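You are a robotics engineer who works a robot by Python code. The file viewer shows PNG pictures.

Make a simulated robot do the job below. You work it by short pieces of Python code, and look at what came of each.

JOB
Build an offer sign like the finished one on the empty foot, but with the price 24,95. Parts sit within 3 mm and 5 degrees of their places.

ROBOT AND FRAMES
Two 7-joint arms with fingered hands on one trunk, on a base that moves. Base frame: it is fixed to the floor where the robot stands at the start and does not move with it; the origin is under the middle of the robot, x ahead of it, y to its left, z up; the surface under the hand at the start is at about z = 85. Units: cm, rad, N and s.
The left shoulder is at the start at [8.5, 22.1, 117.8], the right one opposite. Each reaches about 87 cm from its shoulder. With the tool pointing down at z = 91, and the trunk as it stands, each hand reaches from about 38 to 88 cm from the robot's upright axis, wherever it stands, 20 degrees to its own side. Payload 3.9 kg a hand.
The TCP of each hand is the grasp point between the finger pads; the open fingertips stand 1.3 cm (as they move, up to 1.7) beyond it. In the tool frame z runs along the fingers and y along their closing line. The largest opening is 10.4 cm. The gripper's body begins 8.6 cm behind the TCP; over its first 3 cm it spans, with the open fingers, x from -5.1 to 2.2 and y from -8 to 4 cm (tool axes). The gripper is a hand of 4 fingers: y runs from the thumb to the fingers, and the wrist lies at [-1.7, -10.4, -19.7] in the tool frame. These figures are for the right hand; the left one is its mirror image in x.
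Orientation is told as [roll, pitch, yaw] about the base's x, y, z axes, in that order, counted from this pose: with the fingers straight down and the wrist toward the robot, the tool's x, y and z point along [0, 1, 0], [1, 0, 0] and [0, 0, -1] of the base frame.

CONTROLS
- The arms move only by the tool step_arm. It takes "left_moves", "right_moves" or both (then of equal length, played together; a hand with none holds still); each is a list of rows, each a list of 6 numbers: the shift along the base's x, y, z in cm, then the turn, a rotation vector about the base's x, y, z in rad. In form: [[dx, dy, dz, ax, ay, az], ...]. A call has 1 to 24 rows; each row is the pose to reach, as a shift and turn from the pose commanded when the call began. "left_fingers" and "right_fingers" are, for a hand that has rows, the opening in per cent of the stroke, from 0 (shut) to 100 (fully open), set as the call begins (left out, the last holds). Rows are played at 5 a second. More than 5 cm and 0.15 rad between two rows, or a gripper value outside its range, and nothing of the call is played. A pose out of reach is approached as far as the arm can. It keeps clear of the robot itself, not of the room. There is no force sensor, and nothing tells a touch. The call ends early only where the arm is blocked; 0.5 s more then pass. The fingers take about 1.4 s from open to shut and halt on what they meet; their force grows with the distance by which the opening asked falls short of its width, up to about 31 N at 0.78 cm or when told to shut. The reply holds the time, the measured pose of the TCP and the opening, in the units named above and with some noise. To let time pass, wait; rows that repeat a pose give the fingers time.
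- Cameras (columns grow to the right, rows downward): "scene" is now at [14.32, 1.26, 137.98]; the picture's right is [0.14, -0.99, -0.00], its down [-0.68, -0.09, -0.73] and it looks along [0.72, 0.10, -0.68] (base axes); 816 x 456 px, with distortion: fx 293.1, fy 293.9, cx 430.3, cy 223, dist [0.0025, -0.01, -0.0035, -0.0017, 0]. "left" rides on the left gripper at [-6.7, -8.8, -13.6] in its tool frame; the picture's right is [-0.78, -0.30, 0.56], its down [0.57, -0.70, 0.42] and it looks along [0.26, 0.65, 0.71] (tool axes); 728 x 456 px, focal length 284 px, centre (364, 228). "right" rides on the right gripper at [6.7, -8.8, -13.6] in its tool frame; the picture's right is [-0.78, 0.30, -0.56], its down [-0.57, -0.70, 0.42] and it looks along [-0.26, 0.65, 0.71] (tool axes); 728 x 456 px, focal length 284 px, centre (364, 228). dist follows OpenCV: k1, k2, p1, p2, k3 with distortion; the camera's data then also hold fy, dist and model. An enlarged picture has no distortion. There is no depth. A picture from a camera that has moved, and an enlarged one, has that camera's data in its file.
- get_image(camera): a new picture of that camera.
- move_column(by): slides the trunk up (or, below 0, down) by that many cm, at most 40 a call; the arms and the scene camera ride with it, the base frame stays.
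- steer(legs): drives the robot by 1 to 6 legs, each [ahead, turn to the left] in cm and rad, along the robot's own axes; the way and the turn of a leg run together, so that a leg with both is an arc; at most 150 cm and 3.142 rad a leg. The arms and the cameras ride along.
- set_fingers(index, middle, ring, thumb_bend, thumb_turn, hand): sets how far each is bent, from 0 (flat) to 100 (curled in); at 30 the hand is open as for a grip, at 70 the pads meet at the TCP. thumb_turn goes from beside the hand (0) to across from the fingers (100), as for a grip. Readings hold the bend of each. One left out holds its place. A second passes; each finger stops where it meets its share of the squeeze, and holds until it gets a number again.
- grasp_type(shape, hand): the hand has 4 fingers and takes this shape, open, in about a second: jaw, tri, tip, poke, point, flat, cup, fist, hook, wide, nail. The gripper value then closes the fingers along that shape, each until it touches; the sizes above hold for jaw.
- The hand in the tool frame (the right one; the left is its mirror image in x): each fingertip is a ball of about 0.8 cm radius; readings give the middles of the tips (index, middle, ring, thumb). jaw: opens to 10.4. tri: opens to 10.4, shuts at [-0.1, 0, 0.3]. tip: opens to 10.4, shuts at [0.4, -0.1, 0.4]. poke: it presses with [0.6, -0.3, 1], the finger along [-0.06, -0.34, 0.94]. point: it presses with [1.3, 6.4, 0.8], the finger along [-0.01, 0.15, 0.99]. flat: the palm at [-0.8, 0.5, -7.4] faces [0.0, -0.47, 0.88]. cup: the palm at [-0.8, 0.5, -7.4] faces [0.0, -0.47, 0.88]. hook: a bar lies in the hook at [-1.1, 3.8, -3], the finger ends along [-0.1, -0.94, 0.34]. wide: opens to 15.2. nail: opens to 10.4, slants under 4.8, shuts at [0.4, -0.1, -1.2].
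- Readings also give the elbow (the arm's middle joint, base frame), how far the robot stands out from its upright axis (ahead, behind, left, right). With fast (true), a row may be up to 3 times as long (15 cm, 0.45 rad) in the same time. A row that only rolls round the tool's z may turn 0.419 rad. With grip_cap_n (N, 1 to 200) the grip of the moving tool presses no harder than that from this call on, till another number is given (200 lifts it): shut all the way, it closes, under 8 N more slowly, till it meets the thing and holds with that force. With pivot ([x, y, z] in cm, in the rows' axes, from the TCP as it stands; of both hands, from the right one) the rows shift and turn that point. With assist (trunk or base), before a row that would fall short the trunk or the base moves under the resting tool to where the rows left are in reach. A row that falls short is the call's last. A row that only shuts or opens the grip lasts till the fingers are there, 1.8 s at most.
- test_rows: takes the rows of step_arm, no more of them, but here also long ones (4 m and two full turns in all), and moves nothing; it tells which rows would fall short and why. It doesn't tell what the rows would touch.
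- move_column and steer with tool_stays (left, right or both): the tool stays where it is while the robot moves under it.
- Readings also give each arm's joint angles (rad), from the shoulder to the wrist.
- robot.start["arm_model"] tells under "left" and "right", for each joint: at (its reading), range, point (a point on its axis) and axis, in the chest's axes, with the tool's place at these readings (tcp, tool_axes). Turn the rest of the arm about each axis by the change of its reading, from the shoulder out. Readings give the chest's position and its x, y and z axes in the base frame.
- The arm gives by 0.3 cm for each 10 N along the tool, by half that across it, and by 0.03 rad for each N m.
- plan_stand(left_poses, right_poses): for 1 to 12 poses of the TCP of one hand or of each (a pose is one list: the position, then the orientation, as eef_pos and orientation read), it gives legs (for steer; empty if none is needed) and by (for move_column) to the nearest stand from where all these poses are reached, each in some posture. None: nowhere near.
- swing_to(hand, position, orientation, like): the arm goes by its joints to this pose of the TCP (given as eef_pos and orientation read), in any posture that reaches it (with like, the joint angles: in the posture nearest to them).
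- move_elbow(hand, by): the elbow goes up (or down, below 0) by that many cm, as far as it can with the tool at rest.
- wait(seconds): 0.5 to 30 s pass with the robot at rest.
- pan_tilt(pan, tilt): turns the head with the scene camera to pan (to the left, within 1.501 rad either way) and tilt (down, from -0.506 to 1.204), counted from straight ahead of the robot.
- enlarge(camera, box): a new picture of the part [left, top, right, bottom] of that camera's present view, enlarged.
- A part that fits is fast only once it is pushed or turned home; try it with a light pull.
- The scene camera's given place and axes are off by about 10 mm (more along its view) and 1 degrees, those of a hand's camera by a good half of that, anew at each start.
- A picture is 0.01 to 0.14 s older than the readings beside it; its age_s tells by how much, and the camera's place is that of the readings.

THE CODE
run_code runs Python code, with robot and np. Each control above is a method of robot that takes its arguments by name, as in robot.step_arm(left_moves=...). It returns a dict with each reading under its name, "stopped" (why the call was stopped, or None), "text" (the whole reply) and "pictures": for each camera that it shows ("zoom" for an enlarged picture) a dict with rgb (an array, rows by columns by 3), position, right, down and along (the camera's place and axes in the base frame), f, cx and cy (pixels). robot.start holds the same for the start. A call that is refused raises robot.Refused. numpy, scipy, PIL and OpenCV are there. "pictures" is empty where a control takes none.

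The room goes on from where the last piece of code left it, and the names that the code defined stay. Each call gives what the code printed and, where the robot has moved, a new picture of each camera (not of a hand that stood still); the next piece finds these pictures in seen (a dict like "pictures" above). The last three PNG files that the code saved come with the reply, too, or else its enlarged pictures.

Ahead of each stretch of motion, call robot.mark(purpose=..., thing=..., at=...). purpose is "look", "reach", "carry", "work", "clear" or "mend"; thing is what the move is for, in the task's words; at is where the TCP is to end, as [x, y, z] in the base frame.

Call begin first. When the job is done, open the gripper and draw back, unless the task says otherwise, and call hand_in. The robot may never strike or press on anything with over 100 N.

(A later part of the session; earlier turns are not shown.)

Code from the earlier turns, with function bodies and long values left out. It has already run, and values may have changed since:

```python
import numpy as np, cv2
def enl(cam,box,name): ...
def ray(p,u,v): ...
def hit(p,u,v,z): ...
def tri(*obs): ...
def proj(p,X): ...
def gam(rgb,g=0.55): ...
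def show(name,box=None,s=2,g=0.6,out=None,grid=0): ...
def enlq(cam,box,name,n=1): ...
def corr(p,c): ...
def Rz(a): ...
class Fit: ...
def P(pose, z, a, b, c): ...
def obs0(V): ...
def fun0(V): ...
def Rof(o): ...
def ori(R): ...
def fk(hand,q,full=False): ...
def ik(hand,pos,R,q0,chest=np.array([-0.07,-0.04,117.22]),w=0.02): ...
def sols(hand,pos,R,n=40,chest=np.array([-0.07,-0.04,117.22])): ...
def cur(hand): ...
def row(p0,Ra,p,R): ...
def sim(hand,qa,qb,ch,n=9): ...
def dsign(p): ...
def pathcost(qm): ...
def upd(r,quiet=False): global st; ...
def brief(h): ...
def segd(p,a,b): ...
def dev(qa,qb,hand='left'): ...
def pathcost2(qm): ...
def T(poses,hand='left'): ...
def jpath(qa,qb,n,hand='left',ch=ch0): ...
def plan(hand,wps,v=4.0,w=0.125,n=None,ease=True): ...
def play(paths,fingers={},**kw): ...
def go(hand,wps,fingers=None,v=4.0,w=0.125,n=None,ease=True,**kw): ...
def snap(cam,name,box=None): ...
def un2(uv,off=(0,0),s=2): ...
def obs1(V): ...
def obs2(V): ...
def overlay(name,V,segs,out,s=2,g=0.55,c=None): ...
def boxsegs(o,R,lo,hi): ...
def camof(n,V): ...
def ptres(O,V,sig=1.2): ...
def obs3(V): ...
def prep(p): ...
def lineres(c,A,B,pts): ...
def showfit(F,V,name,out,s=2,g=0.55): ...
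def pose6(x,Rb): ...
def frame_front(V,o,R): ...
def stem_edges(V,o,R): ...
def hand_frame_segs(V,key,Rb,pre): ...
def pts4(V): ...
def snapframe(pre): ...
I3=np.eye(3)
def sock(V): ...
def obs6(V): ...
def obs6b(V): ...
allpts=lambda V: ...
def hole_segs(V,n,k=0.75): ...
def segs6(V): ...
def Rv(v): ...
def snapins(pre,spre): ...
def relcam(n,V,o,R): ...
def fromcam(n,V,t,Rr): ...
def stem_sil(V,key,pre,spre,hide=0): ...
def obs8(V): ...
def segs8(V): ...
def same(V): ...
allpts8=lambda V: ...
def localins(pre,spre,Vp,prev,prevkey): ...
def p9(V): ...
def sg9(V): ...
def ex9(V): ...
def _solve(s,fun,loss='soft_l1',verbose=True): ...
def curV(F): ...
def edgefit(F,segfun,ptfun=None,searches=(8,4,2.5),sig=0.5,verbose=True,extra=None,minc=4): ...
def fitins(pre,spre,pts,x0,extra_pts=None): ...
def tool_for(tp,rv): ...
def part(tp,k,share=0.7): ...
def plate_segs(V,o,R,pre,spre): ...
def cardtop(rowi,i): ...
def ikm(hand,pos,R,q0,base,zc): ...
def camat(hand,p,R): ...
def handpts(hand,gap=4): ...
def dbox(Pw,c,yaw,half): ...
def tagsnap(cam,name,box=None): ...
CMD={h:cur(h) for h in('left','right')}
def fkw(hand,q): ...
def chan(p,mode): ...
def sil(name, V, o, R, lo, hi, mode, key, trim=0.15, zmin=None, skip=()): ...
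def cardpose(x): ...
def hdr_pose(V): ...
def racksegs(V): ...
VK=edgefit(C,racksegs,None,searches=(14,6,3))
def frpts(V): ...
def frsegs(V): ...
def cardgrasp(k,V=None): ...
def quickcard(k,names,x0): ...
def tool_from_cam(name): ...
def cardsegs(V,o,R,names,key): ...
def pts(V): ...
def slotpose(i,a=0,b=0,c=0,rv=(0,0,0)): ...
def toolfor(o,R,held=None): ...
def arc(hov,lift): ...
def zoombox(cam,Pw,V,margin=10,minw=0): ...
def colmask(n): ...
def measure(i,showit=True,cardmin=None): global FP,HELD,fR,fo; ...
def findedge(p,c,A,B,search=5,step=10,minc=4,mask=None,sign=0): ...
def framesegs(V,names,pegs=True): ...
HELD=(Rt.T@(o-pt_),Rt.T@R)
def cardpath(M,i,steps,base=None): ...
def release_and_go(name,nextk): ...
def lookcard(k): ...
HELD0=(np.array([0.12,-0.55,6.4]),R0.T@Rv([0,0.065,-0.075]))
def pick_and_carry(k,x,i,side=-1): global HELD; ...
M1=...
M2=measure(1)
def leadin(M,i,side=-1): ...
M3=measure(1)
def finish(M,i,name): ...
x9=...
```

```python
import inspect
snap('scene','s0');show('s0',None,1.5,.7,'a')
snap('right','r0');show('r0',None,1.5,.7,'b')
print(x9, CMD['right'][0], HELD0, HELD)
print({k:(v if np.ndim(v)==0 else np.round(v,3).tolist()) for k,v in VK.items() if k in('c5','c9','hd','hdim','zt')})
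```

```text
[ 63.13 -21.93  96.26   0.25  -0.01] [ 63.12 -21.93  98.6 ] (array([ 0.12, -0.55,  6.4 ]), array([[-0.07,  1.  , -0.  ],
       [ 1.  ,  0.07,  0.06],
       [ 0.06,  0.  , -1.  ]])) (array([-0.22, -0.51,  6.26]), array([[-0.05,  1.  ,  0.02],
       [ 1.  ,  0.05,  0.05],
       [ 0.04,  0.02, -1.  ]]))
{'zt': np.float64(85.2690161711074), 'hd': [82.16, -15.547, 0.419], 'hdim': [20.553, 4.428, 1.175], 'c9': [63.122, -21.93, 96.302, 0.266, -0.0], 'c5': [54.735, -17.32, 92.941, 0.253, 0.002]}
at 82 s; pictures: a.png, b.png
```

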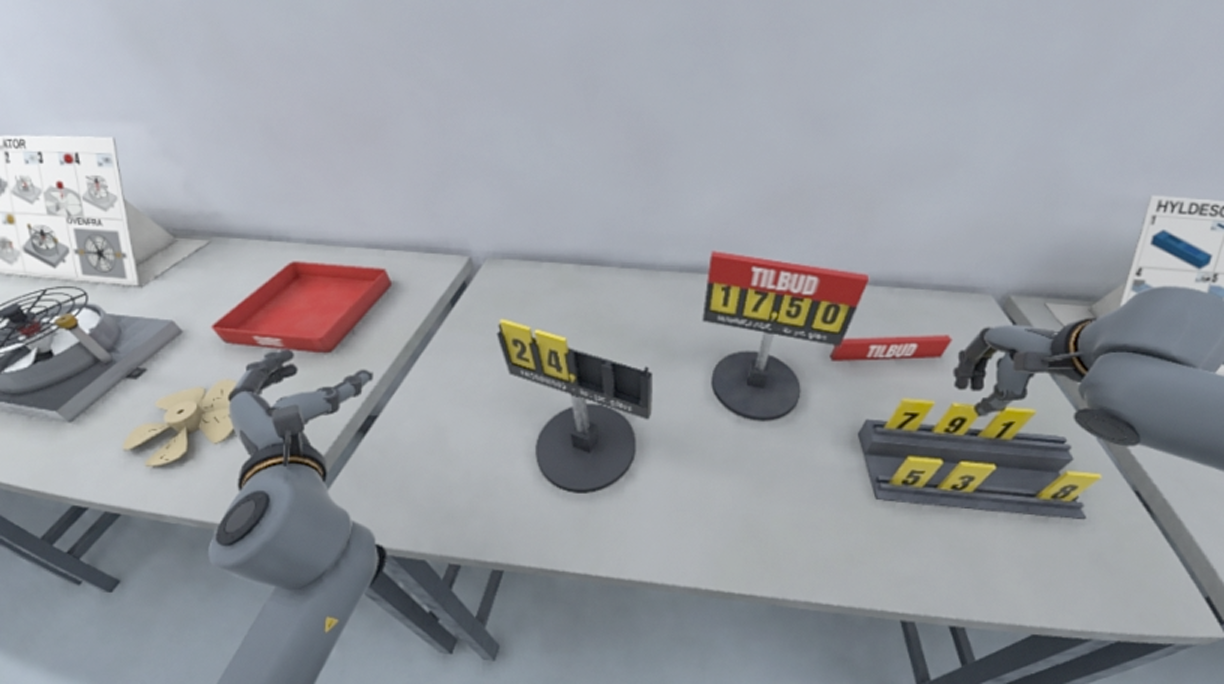

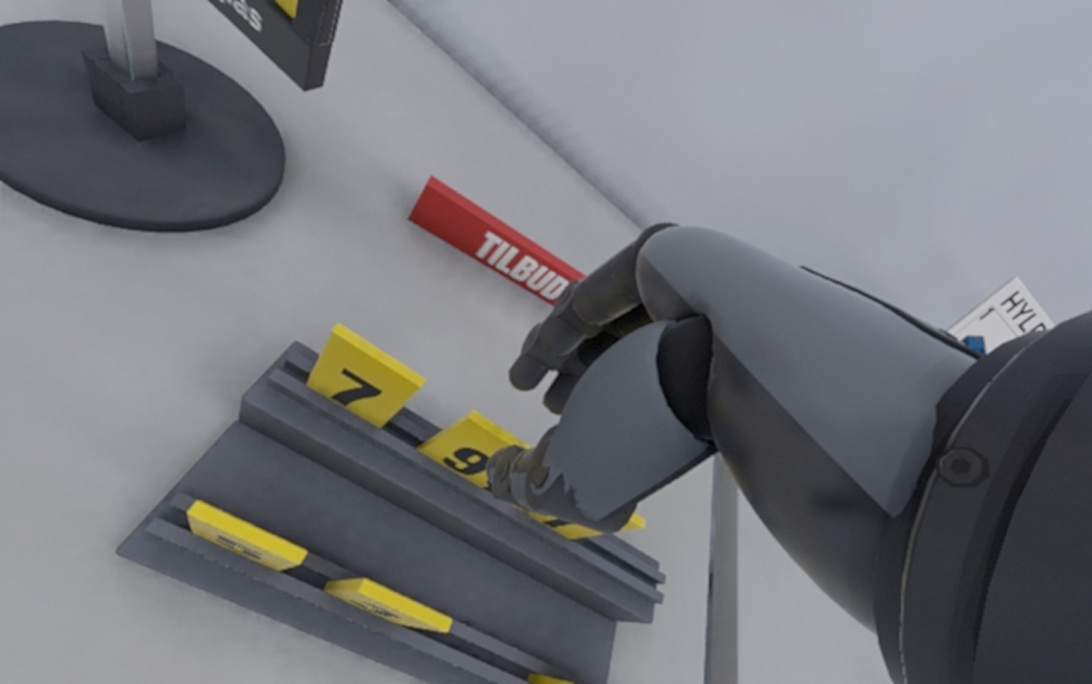

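```python
if pick_and_carry('9',x9,2): M1=measure(2)
```

```text
right err [ 0.01  0.22 -0.06] [-0.007, 0.0, 0.001]
right [63.14, -21.71, 95.5] [-0.007, 0.002, 0.257] gap 2.44 q [1.201, 1.749, -1.604, 2.117, 0.941, -0.614, 1.035] elbow [26.61, -44.55, 128.59] chest [0.11, -0.04, 121.06] t 82.9
right err [ 0.02  0.24 -0.03] [-0.003, -0.001, 0.003]
right [63.15, -21.69, 95.53] [-0.003, 0.0, 0.259] gap 0.04 q [1.201, 1.751, -1.604, 2.117, 0.941, -0.613, 1.035] elbow [26.61, -44.55, 128.59] chest [0.1, -0.01, 121.05] t 84.6
[[0.72, 0.66, 0.31], [-1.15, 0.7, 0.36], [-3.04, -0.71, -5.86], [0.02, -0.89, 0.22]]
in grip [ 63.13 -21.82  89.14   0.    -0.03   0.24] 24
17 every row is in reach
right fingertips at the last pose, as now bent (base frame): [[45.6, 25.6, 106.5], [45.7, 23.8, 106.5], [43.9, 21.8, 112.7], [44.0, 24.8, 106.6]]
right err [ 0.15 -0.04 -0.08] [0.003, 0.002, 0.0]
right [44.9, 25.42, 113.31] [-0.125, -0.055, 0.064] gap 0.04 q [1.927, 0.405, -1.4, 1.772, 1.293, -1.742, 1.866] elbow [39.45, -8.93, 133.92] chest [0.09, -0.06, 121.07] t 88.7
card in slot [0.026, -0.764, 1.767] rot [-0.12, -0.042, 0.042] | frame [44.807, 27.343, 97.995, -0.009, -0.0, -0.016] | rms 0.73 | held [-0.24 -0.41  6.33] [-0.    0.02 -0.03]
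at 89 s; pictures: scene, right, c.png, a.png, b.png
```

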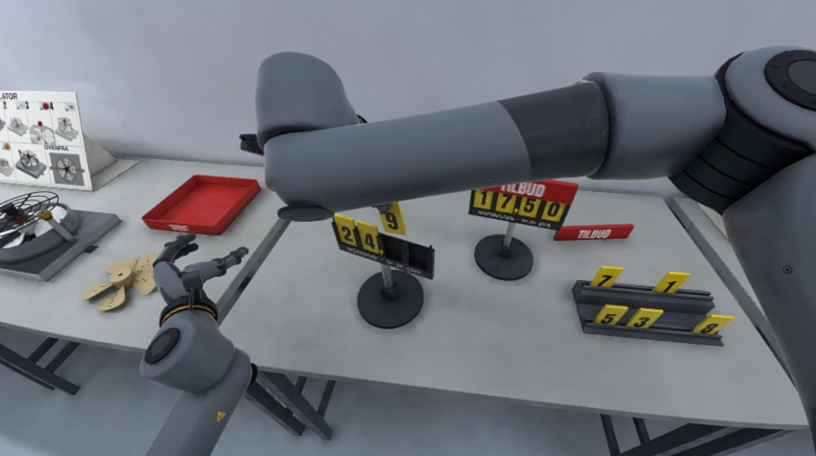

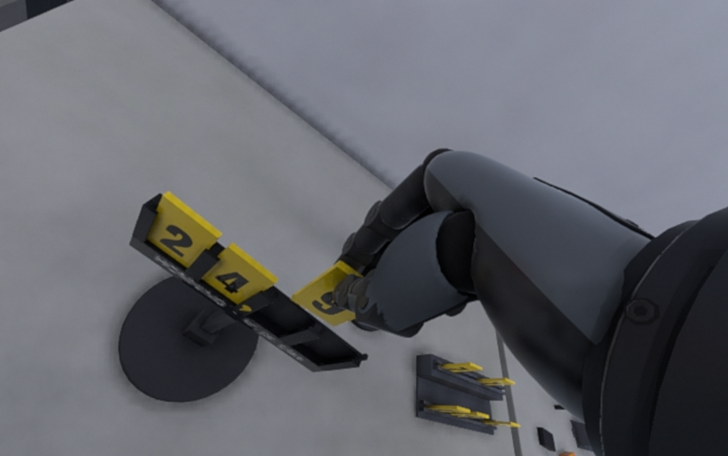

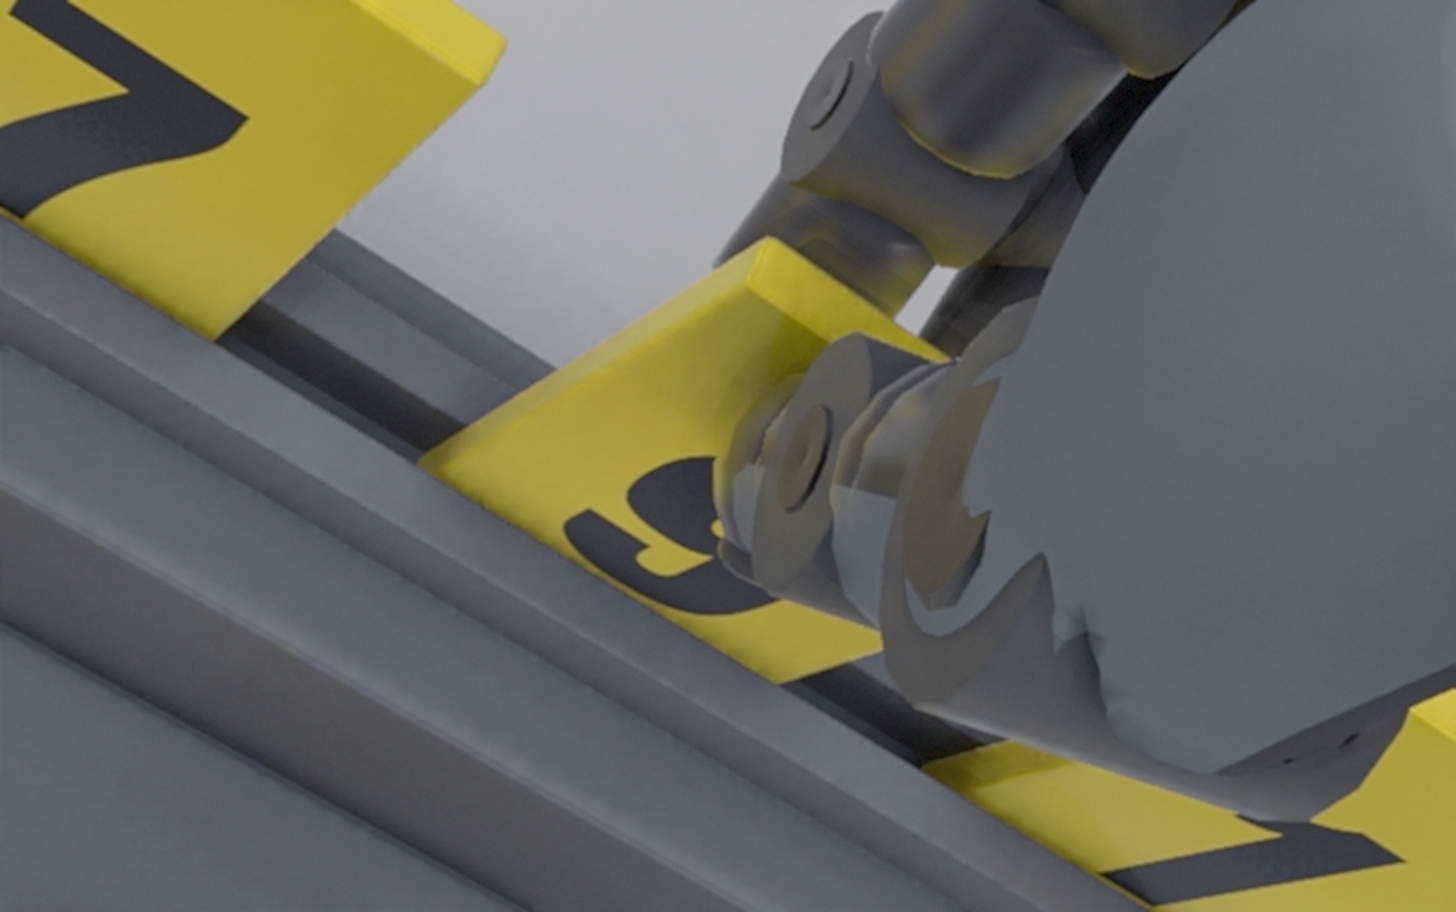

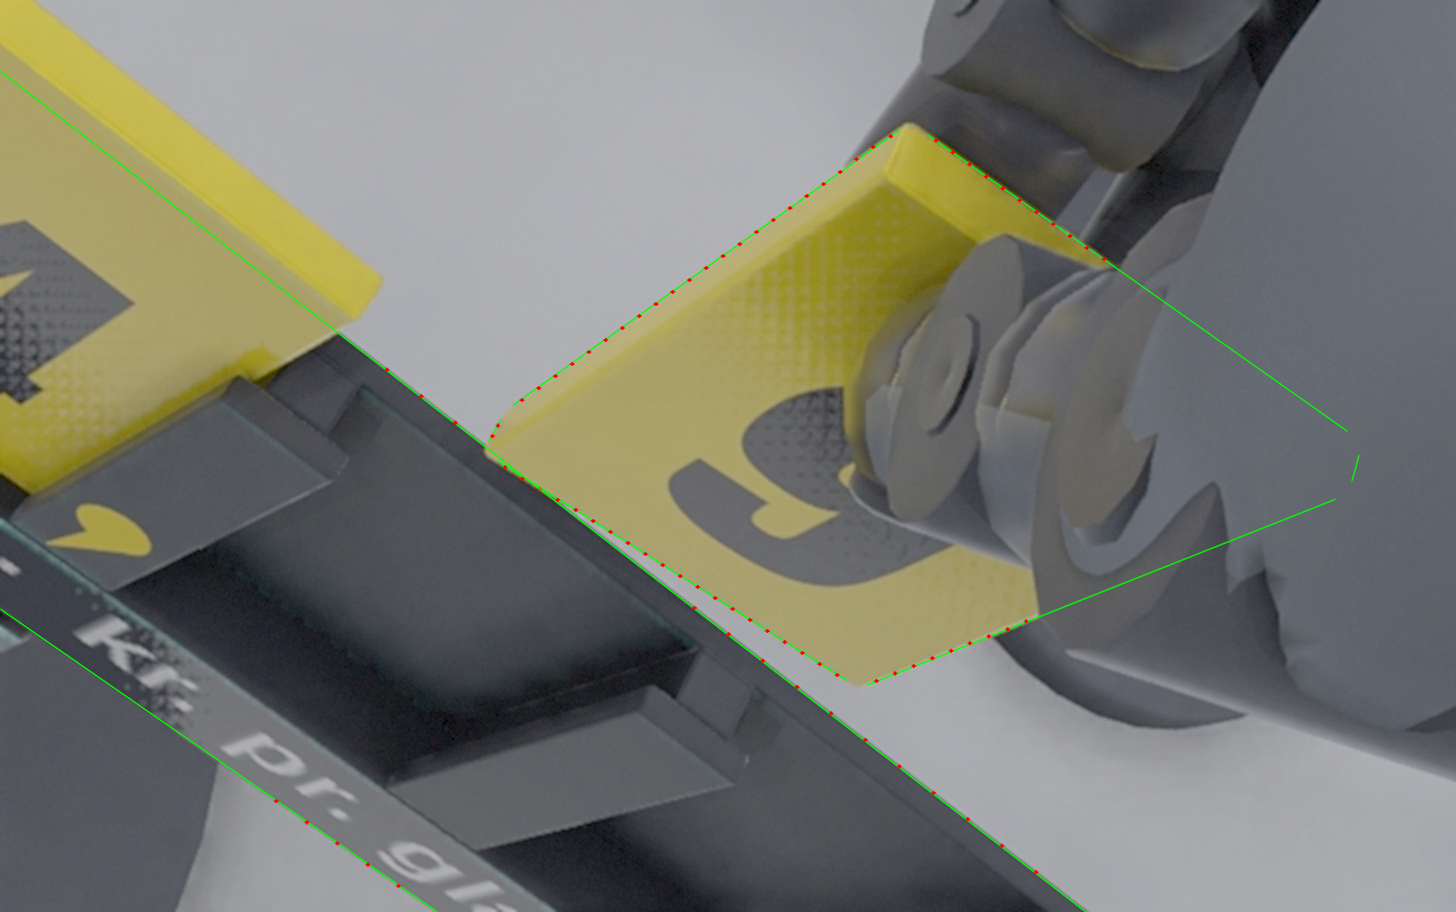

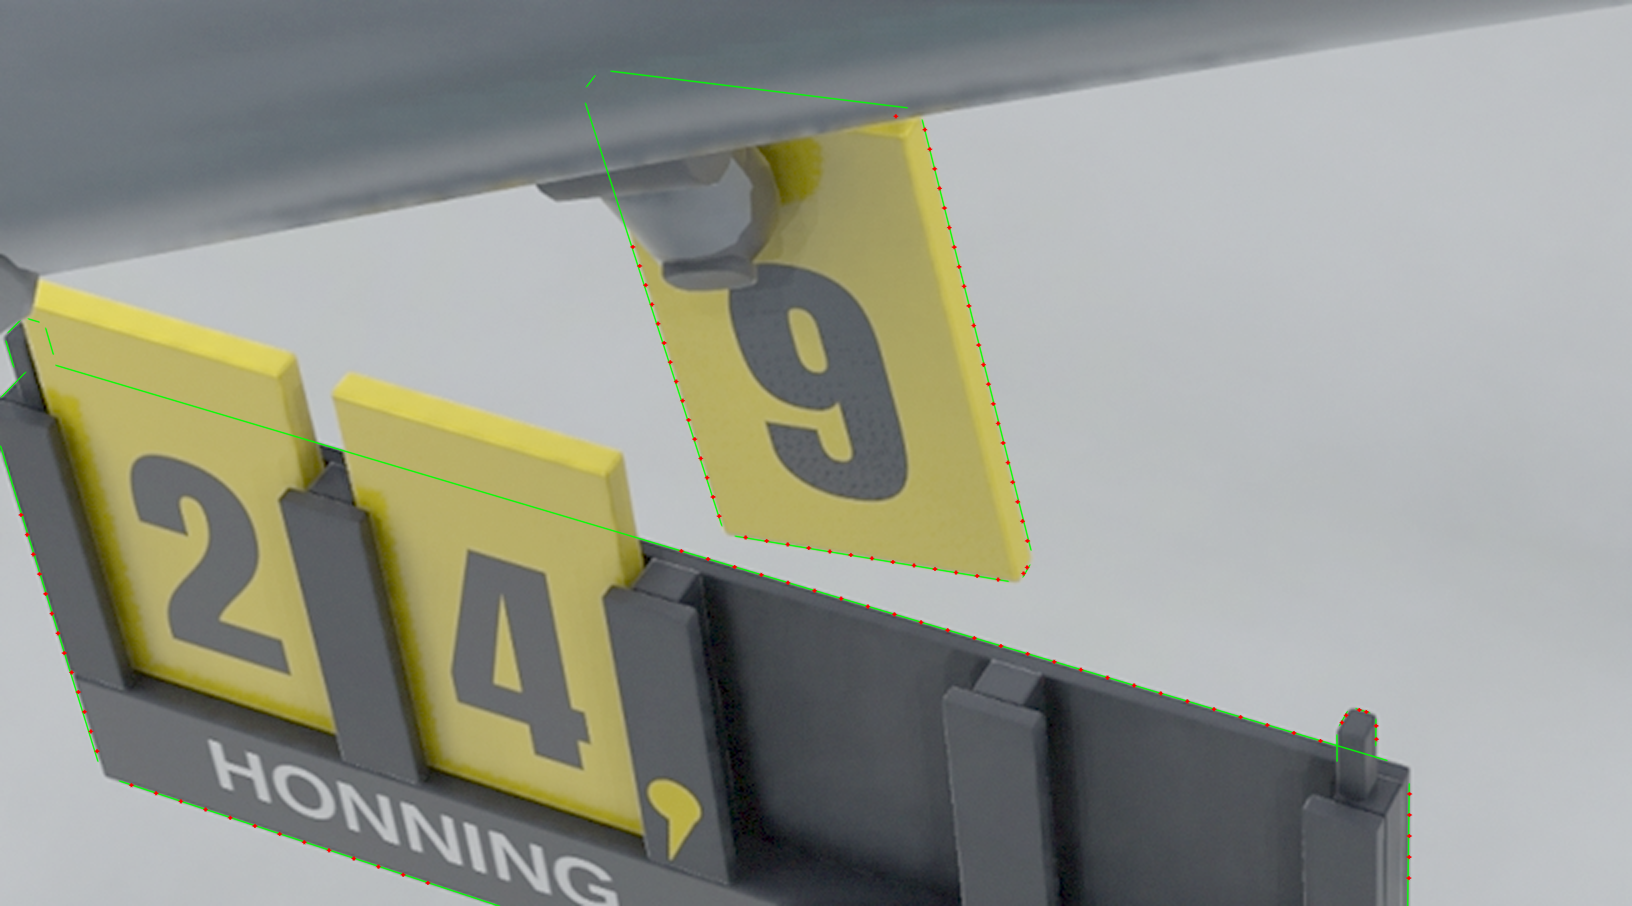

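```python
robot.mark(purpose='work',thing='digit 9 into the third slot',at=[float(a) for a in toolfor(*slotpose(2,0,0,-4.9))[0]])
play({'right':cardpath(M1,2,[(-0.17,-0.72,1.0,-0.125),(-0.2,-0.62,0.3,-0.12),(-0.2,-0.6,-0.07,-0.12)])});M2=measure(2)
```

```text
right err [ 0.15  0.06 -0.02] [-0.002, -0.0, 0.002]
right [44.97, 25.66, 111.53] [-0.128, -0.018, 0.021] gap 0.04 q [1.899, 0.379, -1.41, 1.737, 1.307, -1.745, 1.892] elbow [39.31, -8.47, 132.68] chest [0.07, -0.01, 121.07] t 89.6
card in slot [-0.144, -0.648, -0.024] rot [-0.125, -0.001, -0.0] | frame [44.846, 27.394, 97.975, -0.009, 0.0, -0.016] | rms 0.68 | held [-0.23 -0.43  6.33] [-0.    0.02 -0.03]
at 90 s; pictures: scene, right, a.png, b.png
```

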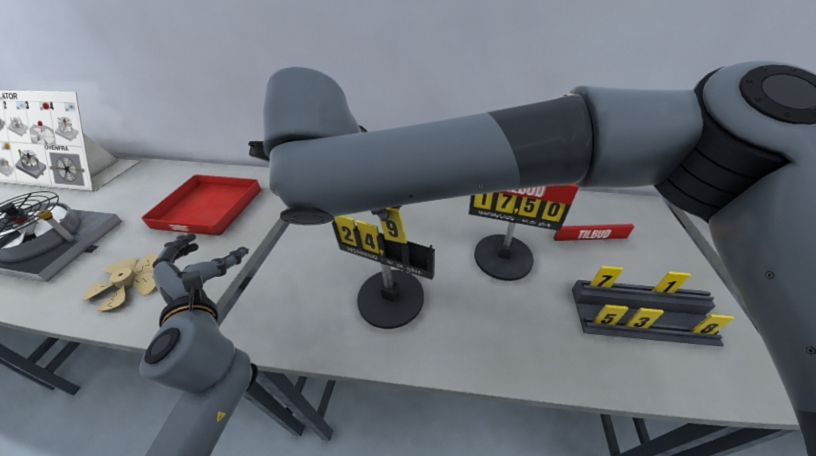

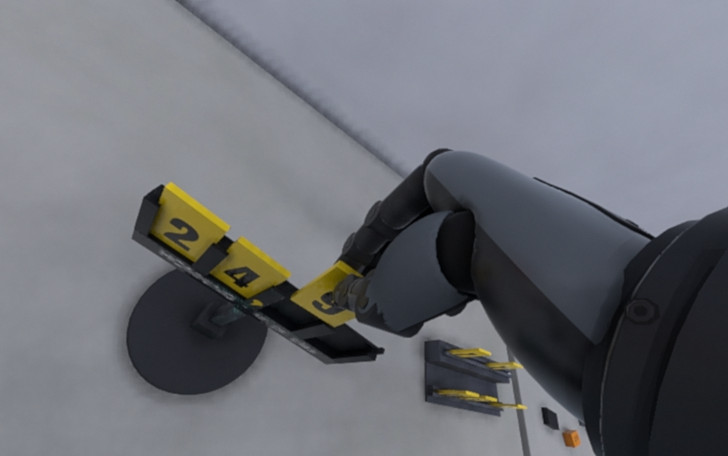

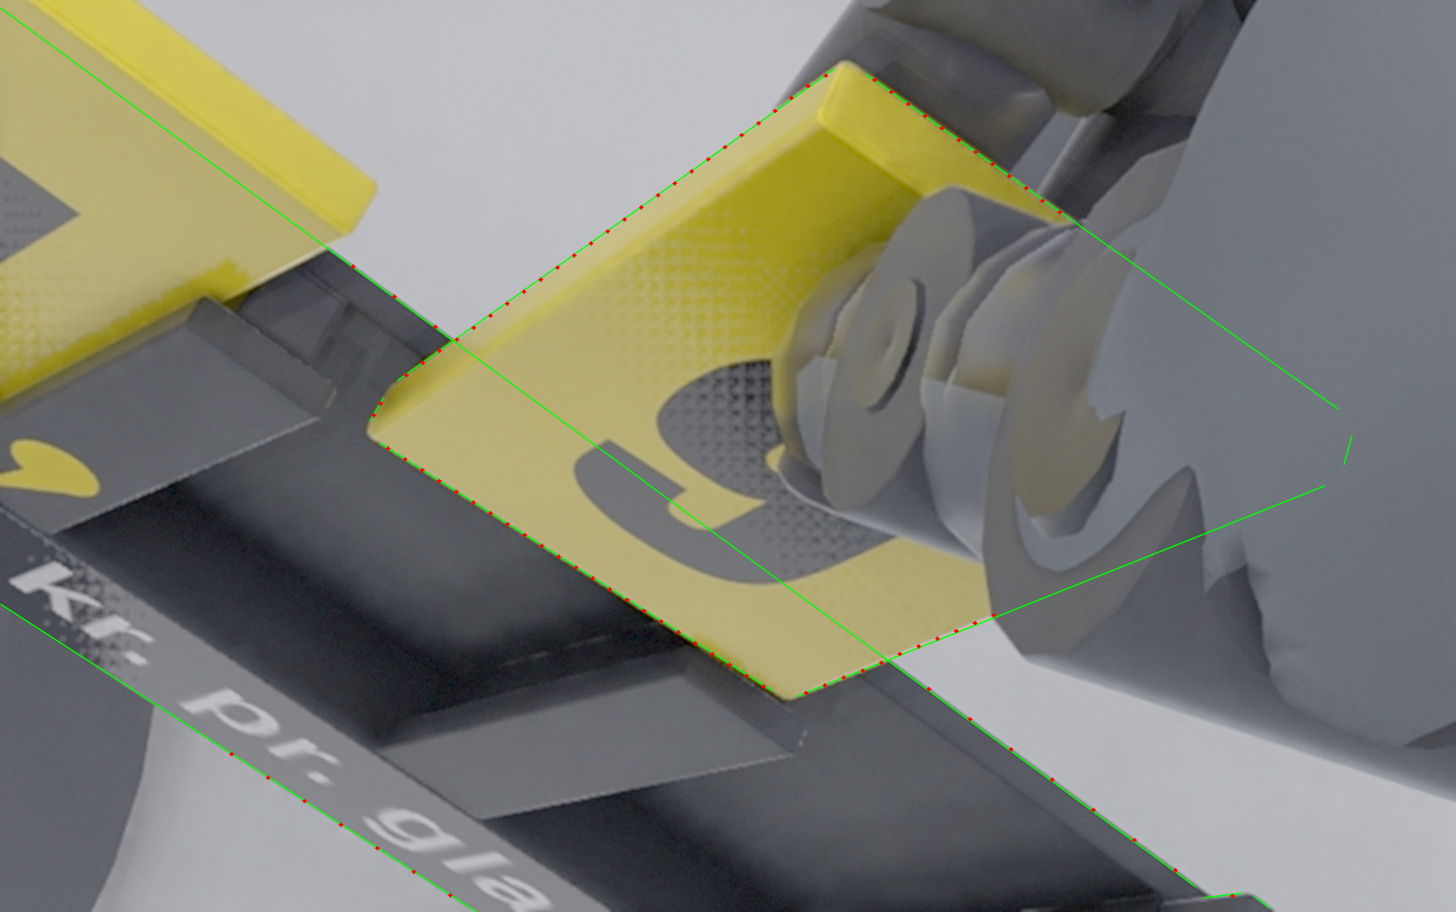

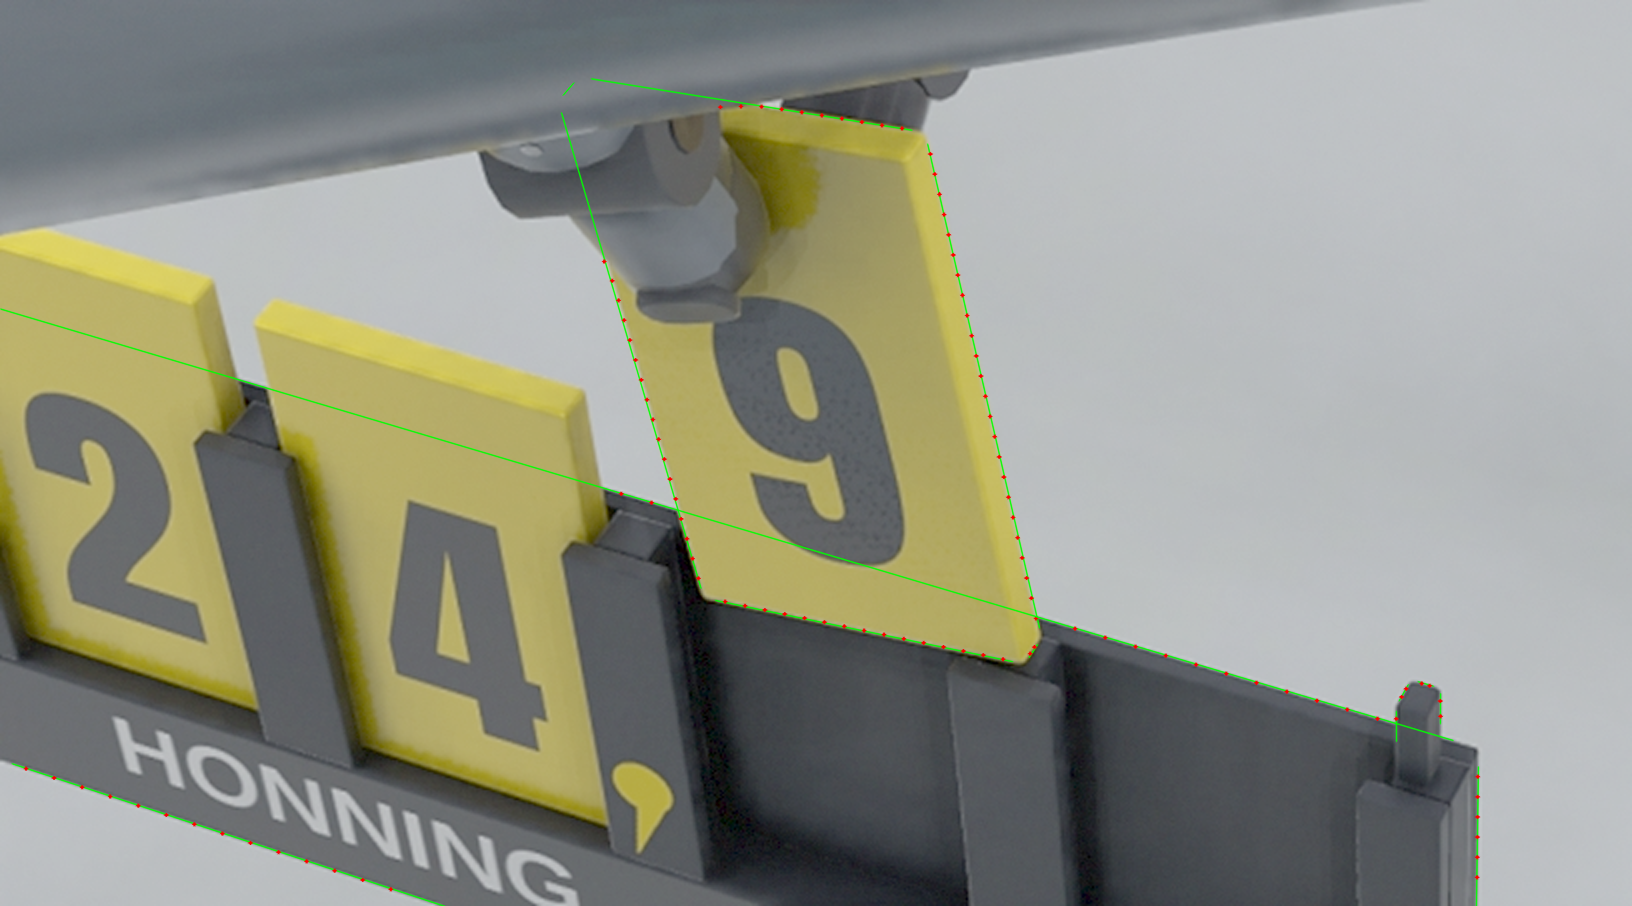

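```python
leadin(M2,2,-1);M3=measure(2)
```

```text
right err [ 0.01  0.12 -0.05] [-0.001, 0.001, 0.003]
right [45.06, 25.65, 110.97] [-0.002, -0.02, 0.02] gap 0.04 q [1.862, 0.457, -1.412, 1.845, 1.248, -1.658, 1.99] elbow [40.66, -10.64, 132.49] chest [0.08, 0.01, 121.04] t 91.3
card in slot [-0.051, -0.022, -0.705] rot [0.018, 0.003, -0.0] | frame [44.816, 27.539, 97.978, -0.022, 0.001, -0.018] | rms 0.69 | held [-0.22 -0.43  6.33] [-0.    0.02 -0.04]
at 91 s; pictures: scene, right, a.png, b.png
```

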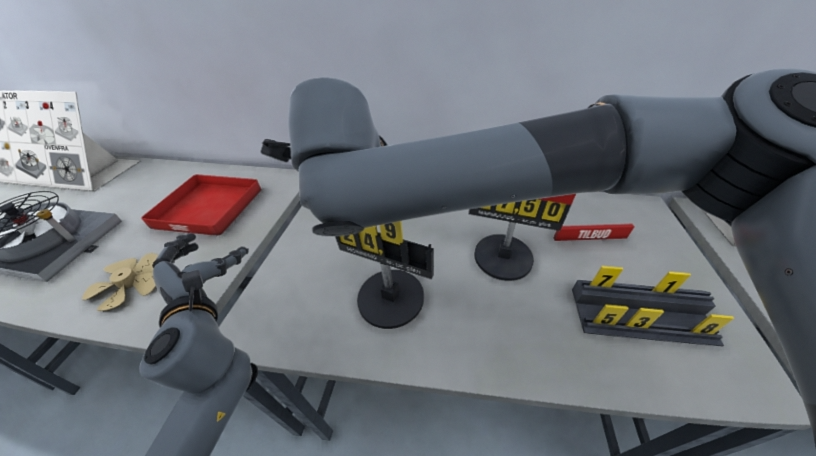

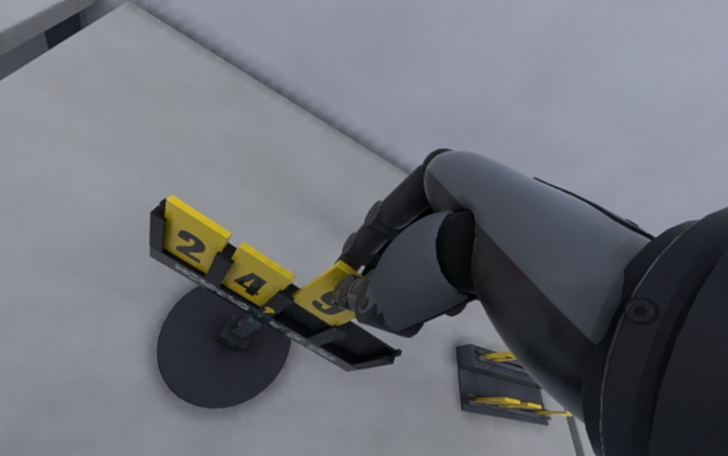

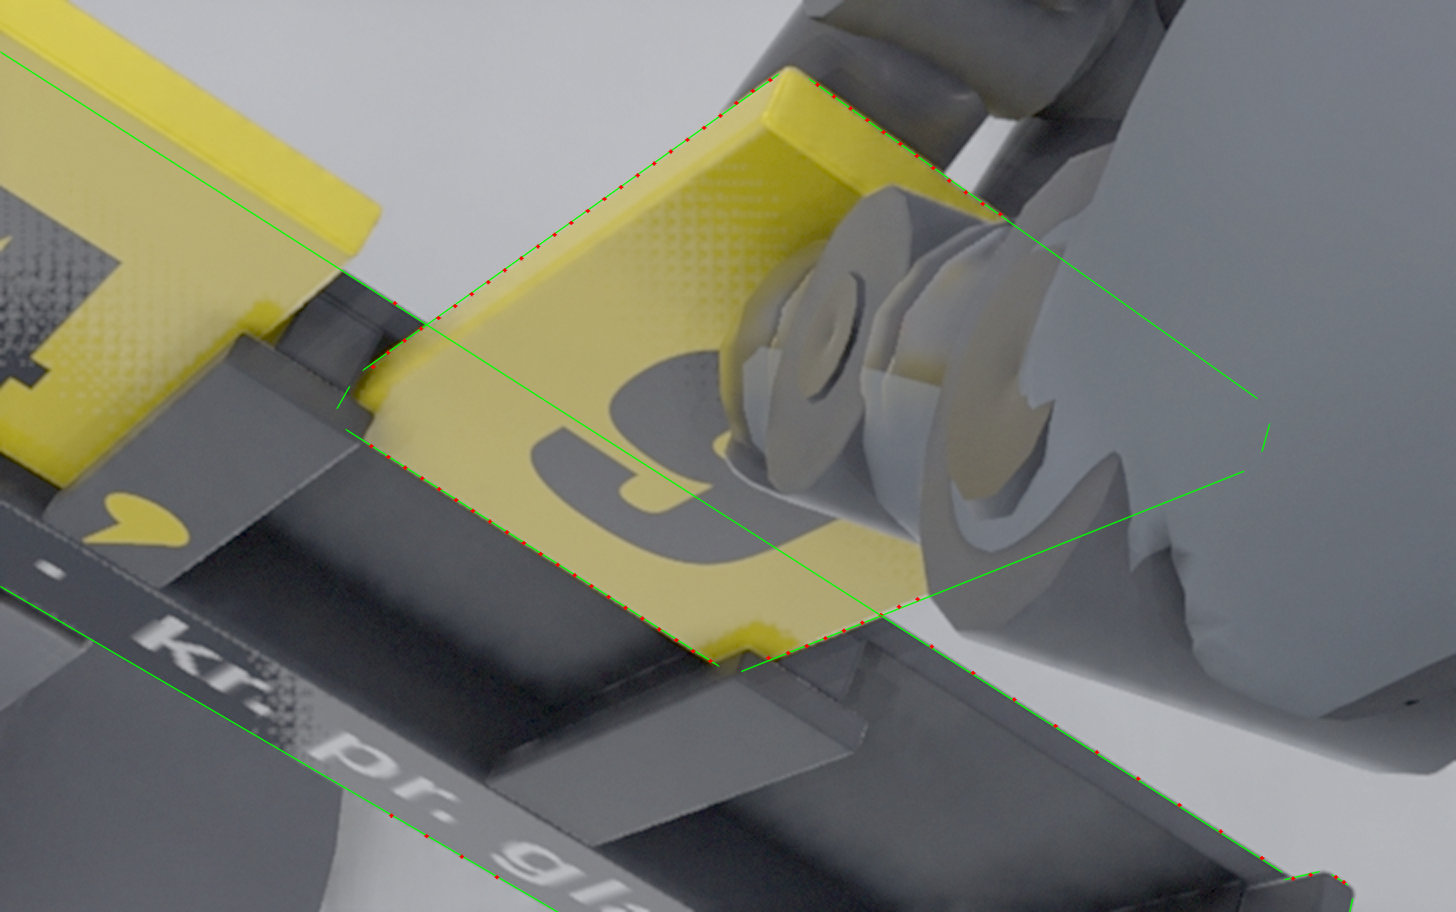

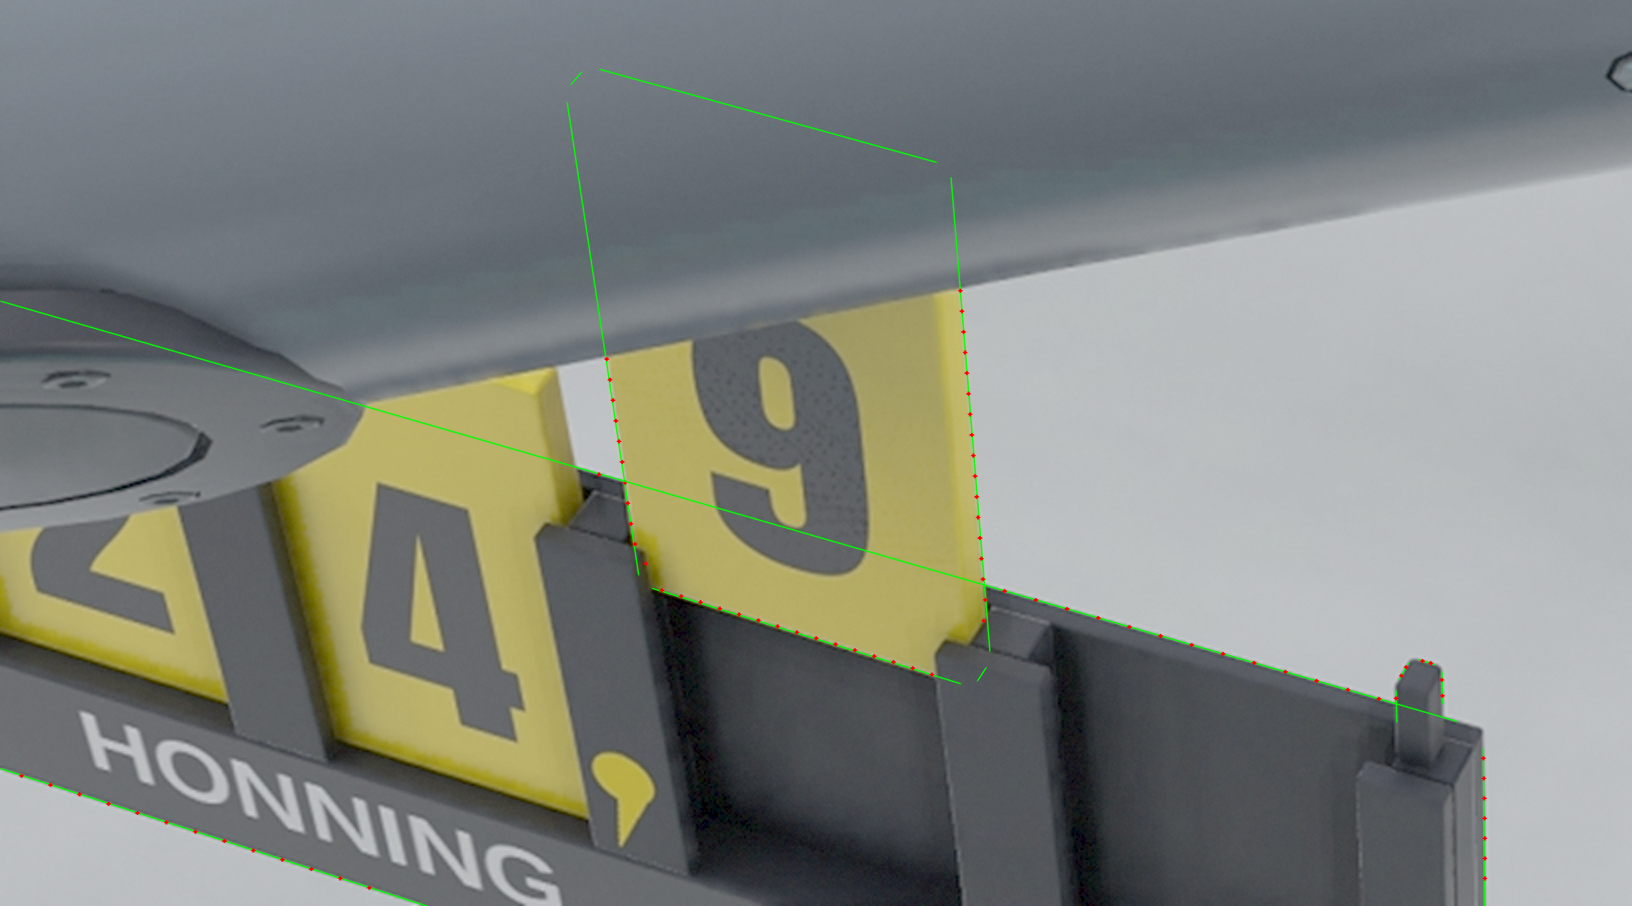

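```python
FP=np.array([44.82,27.40,97.98,-0.008,0.0,-0.018]);fo,fR=pose6(FP,I3)
if finish(M3,2,'9') and release_and_go('9','5'):
    x5=lookcard('5');print(x5)
    snap('scene','chk',[320,205,450,285]);show('chk',None,2,.6,'c')
```

```text
right err [0.11 0.12 0.09] [0.004, 0.004, -0.001]
right [45.19, 25.44, 106.9] [-0.002, -0.02, 0.016] gap 0.04 q [1.803, 0.436, -1.473, 1.864, 1.173, -1.623, 2.039] elbow [40.91, -10.72, 130.45] chest [0.07, 0.01, 121.04] t 93.0
right err [-0.15  0.08  0.09] [-0.002, 0.001, 0.001]
right [44.93, 25.4, 110.4] [-0.008, -0.023, 0.018] gap 2.42 q [1.84, 0.454, -1.412, 1.852, 1.225, -1.67, 1.991] elbow [40.7, -10.66, 131.68] chest [0.05, -0.0, 121.03] t 95.2
14 every row is in reach
right fingertips at the last pose, as now bent (base frame): [[56.4, -15.9, 91.8], [56.9, -17.9, 91.8], [54.8, -20.4, 97.6], [52.7, -17.9, 91.9]]
right err [-0.18 -0.28 -0.07] [0.004, -0.003, 0.0]
right [54.56, -17.6, 95.17] [0.003, -0.004, 0.256] gap 2.42 q [1.138, 1.868, -1.63, 2.419, 0.642, -0.695, 1.332] elbow [23.38, -45.69, 129.51] chest [-0.05, -0.04, 121.07] t 98.4
5 [54.763, -17.323, 92.854, 0.253, -0.006] pts 66
[ 54.76 -17.32  92.85   0.25  -0.01]
at 98 s; pictures: scene, right, a.png, b.png, c.png
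```

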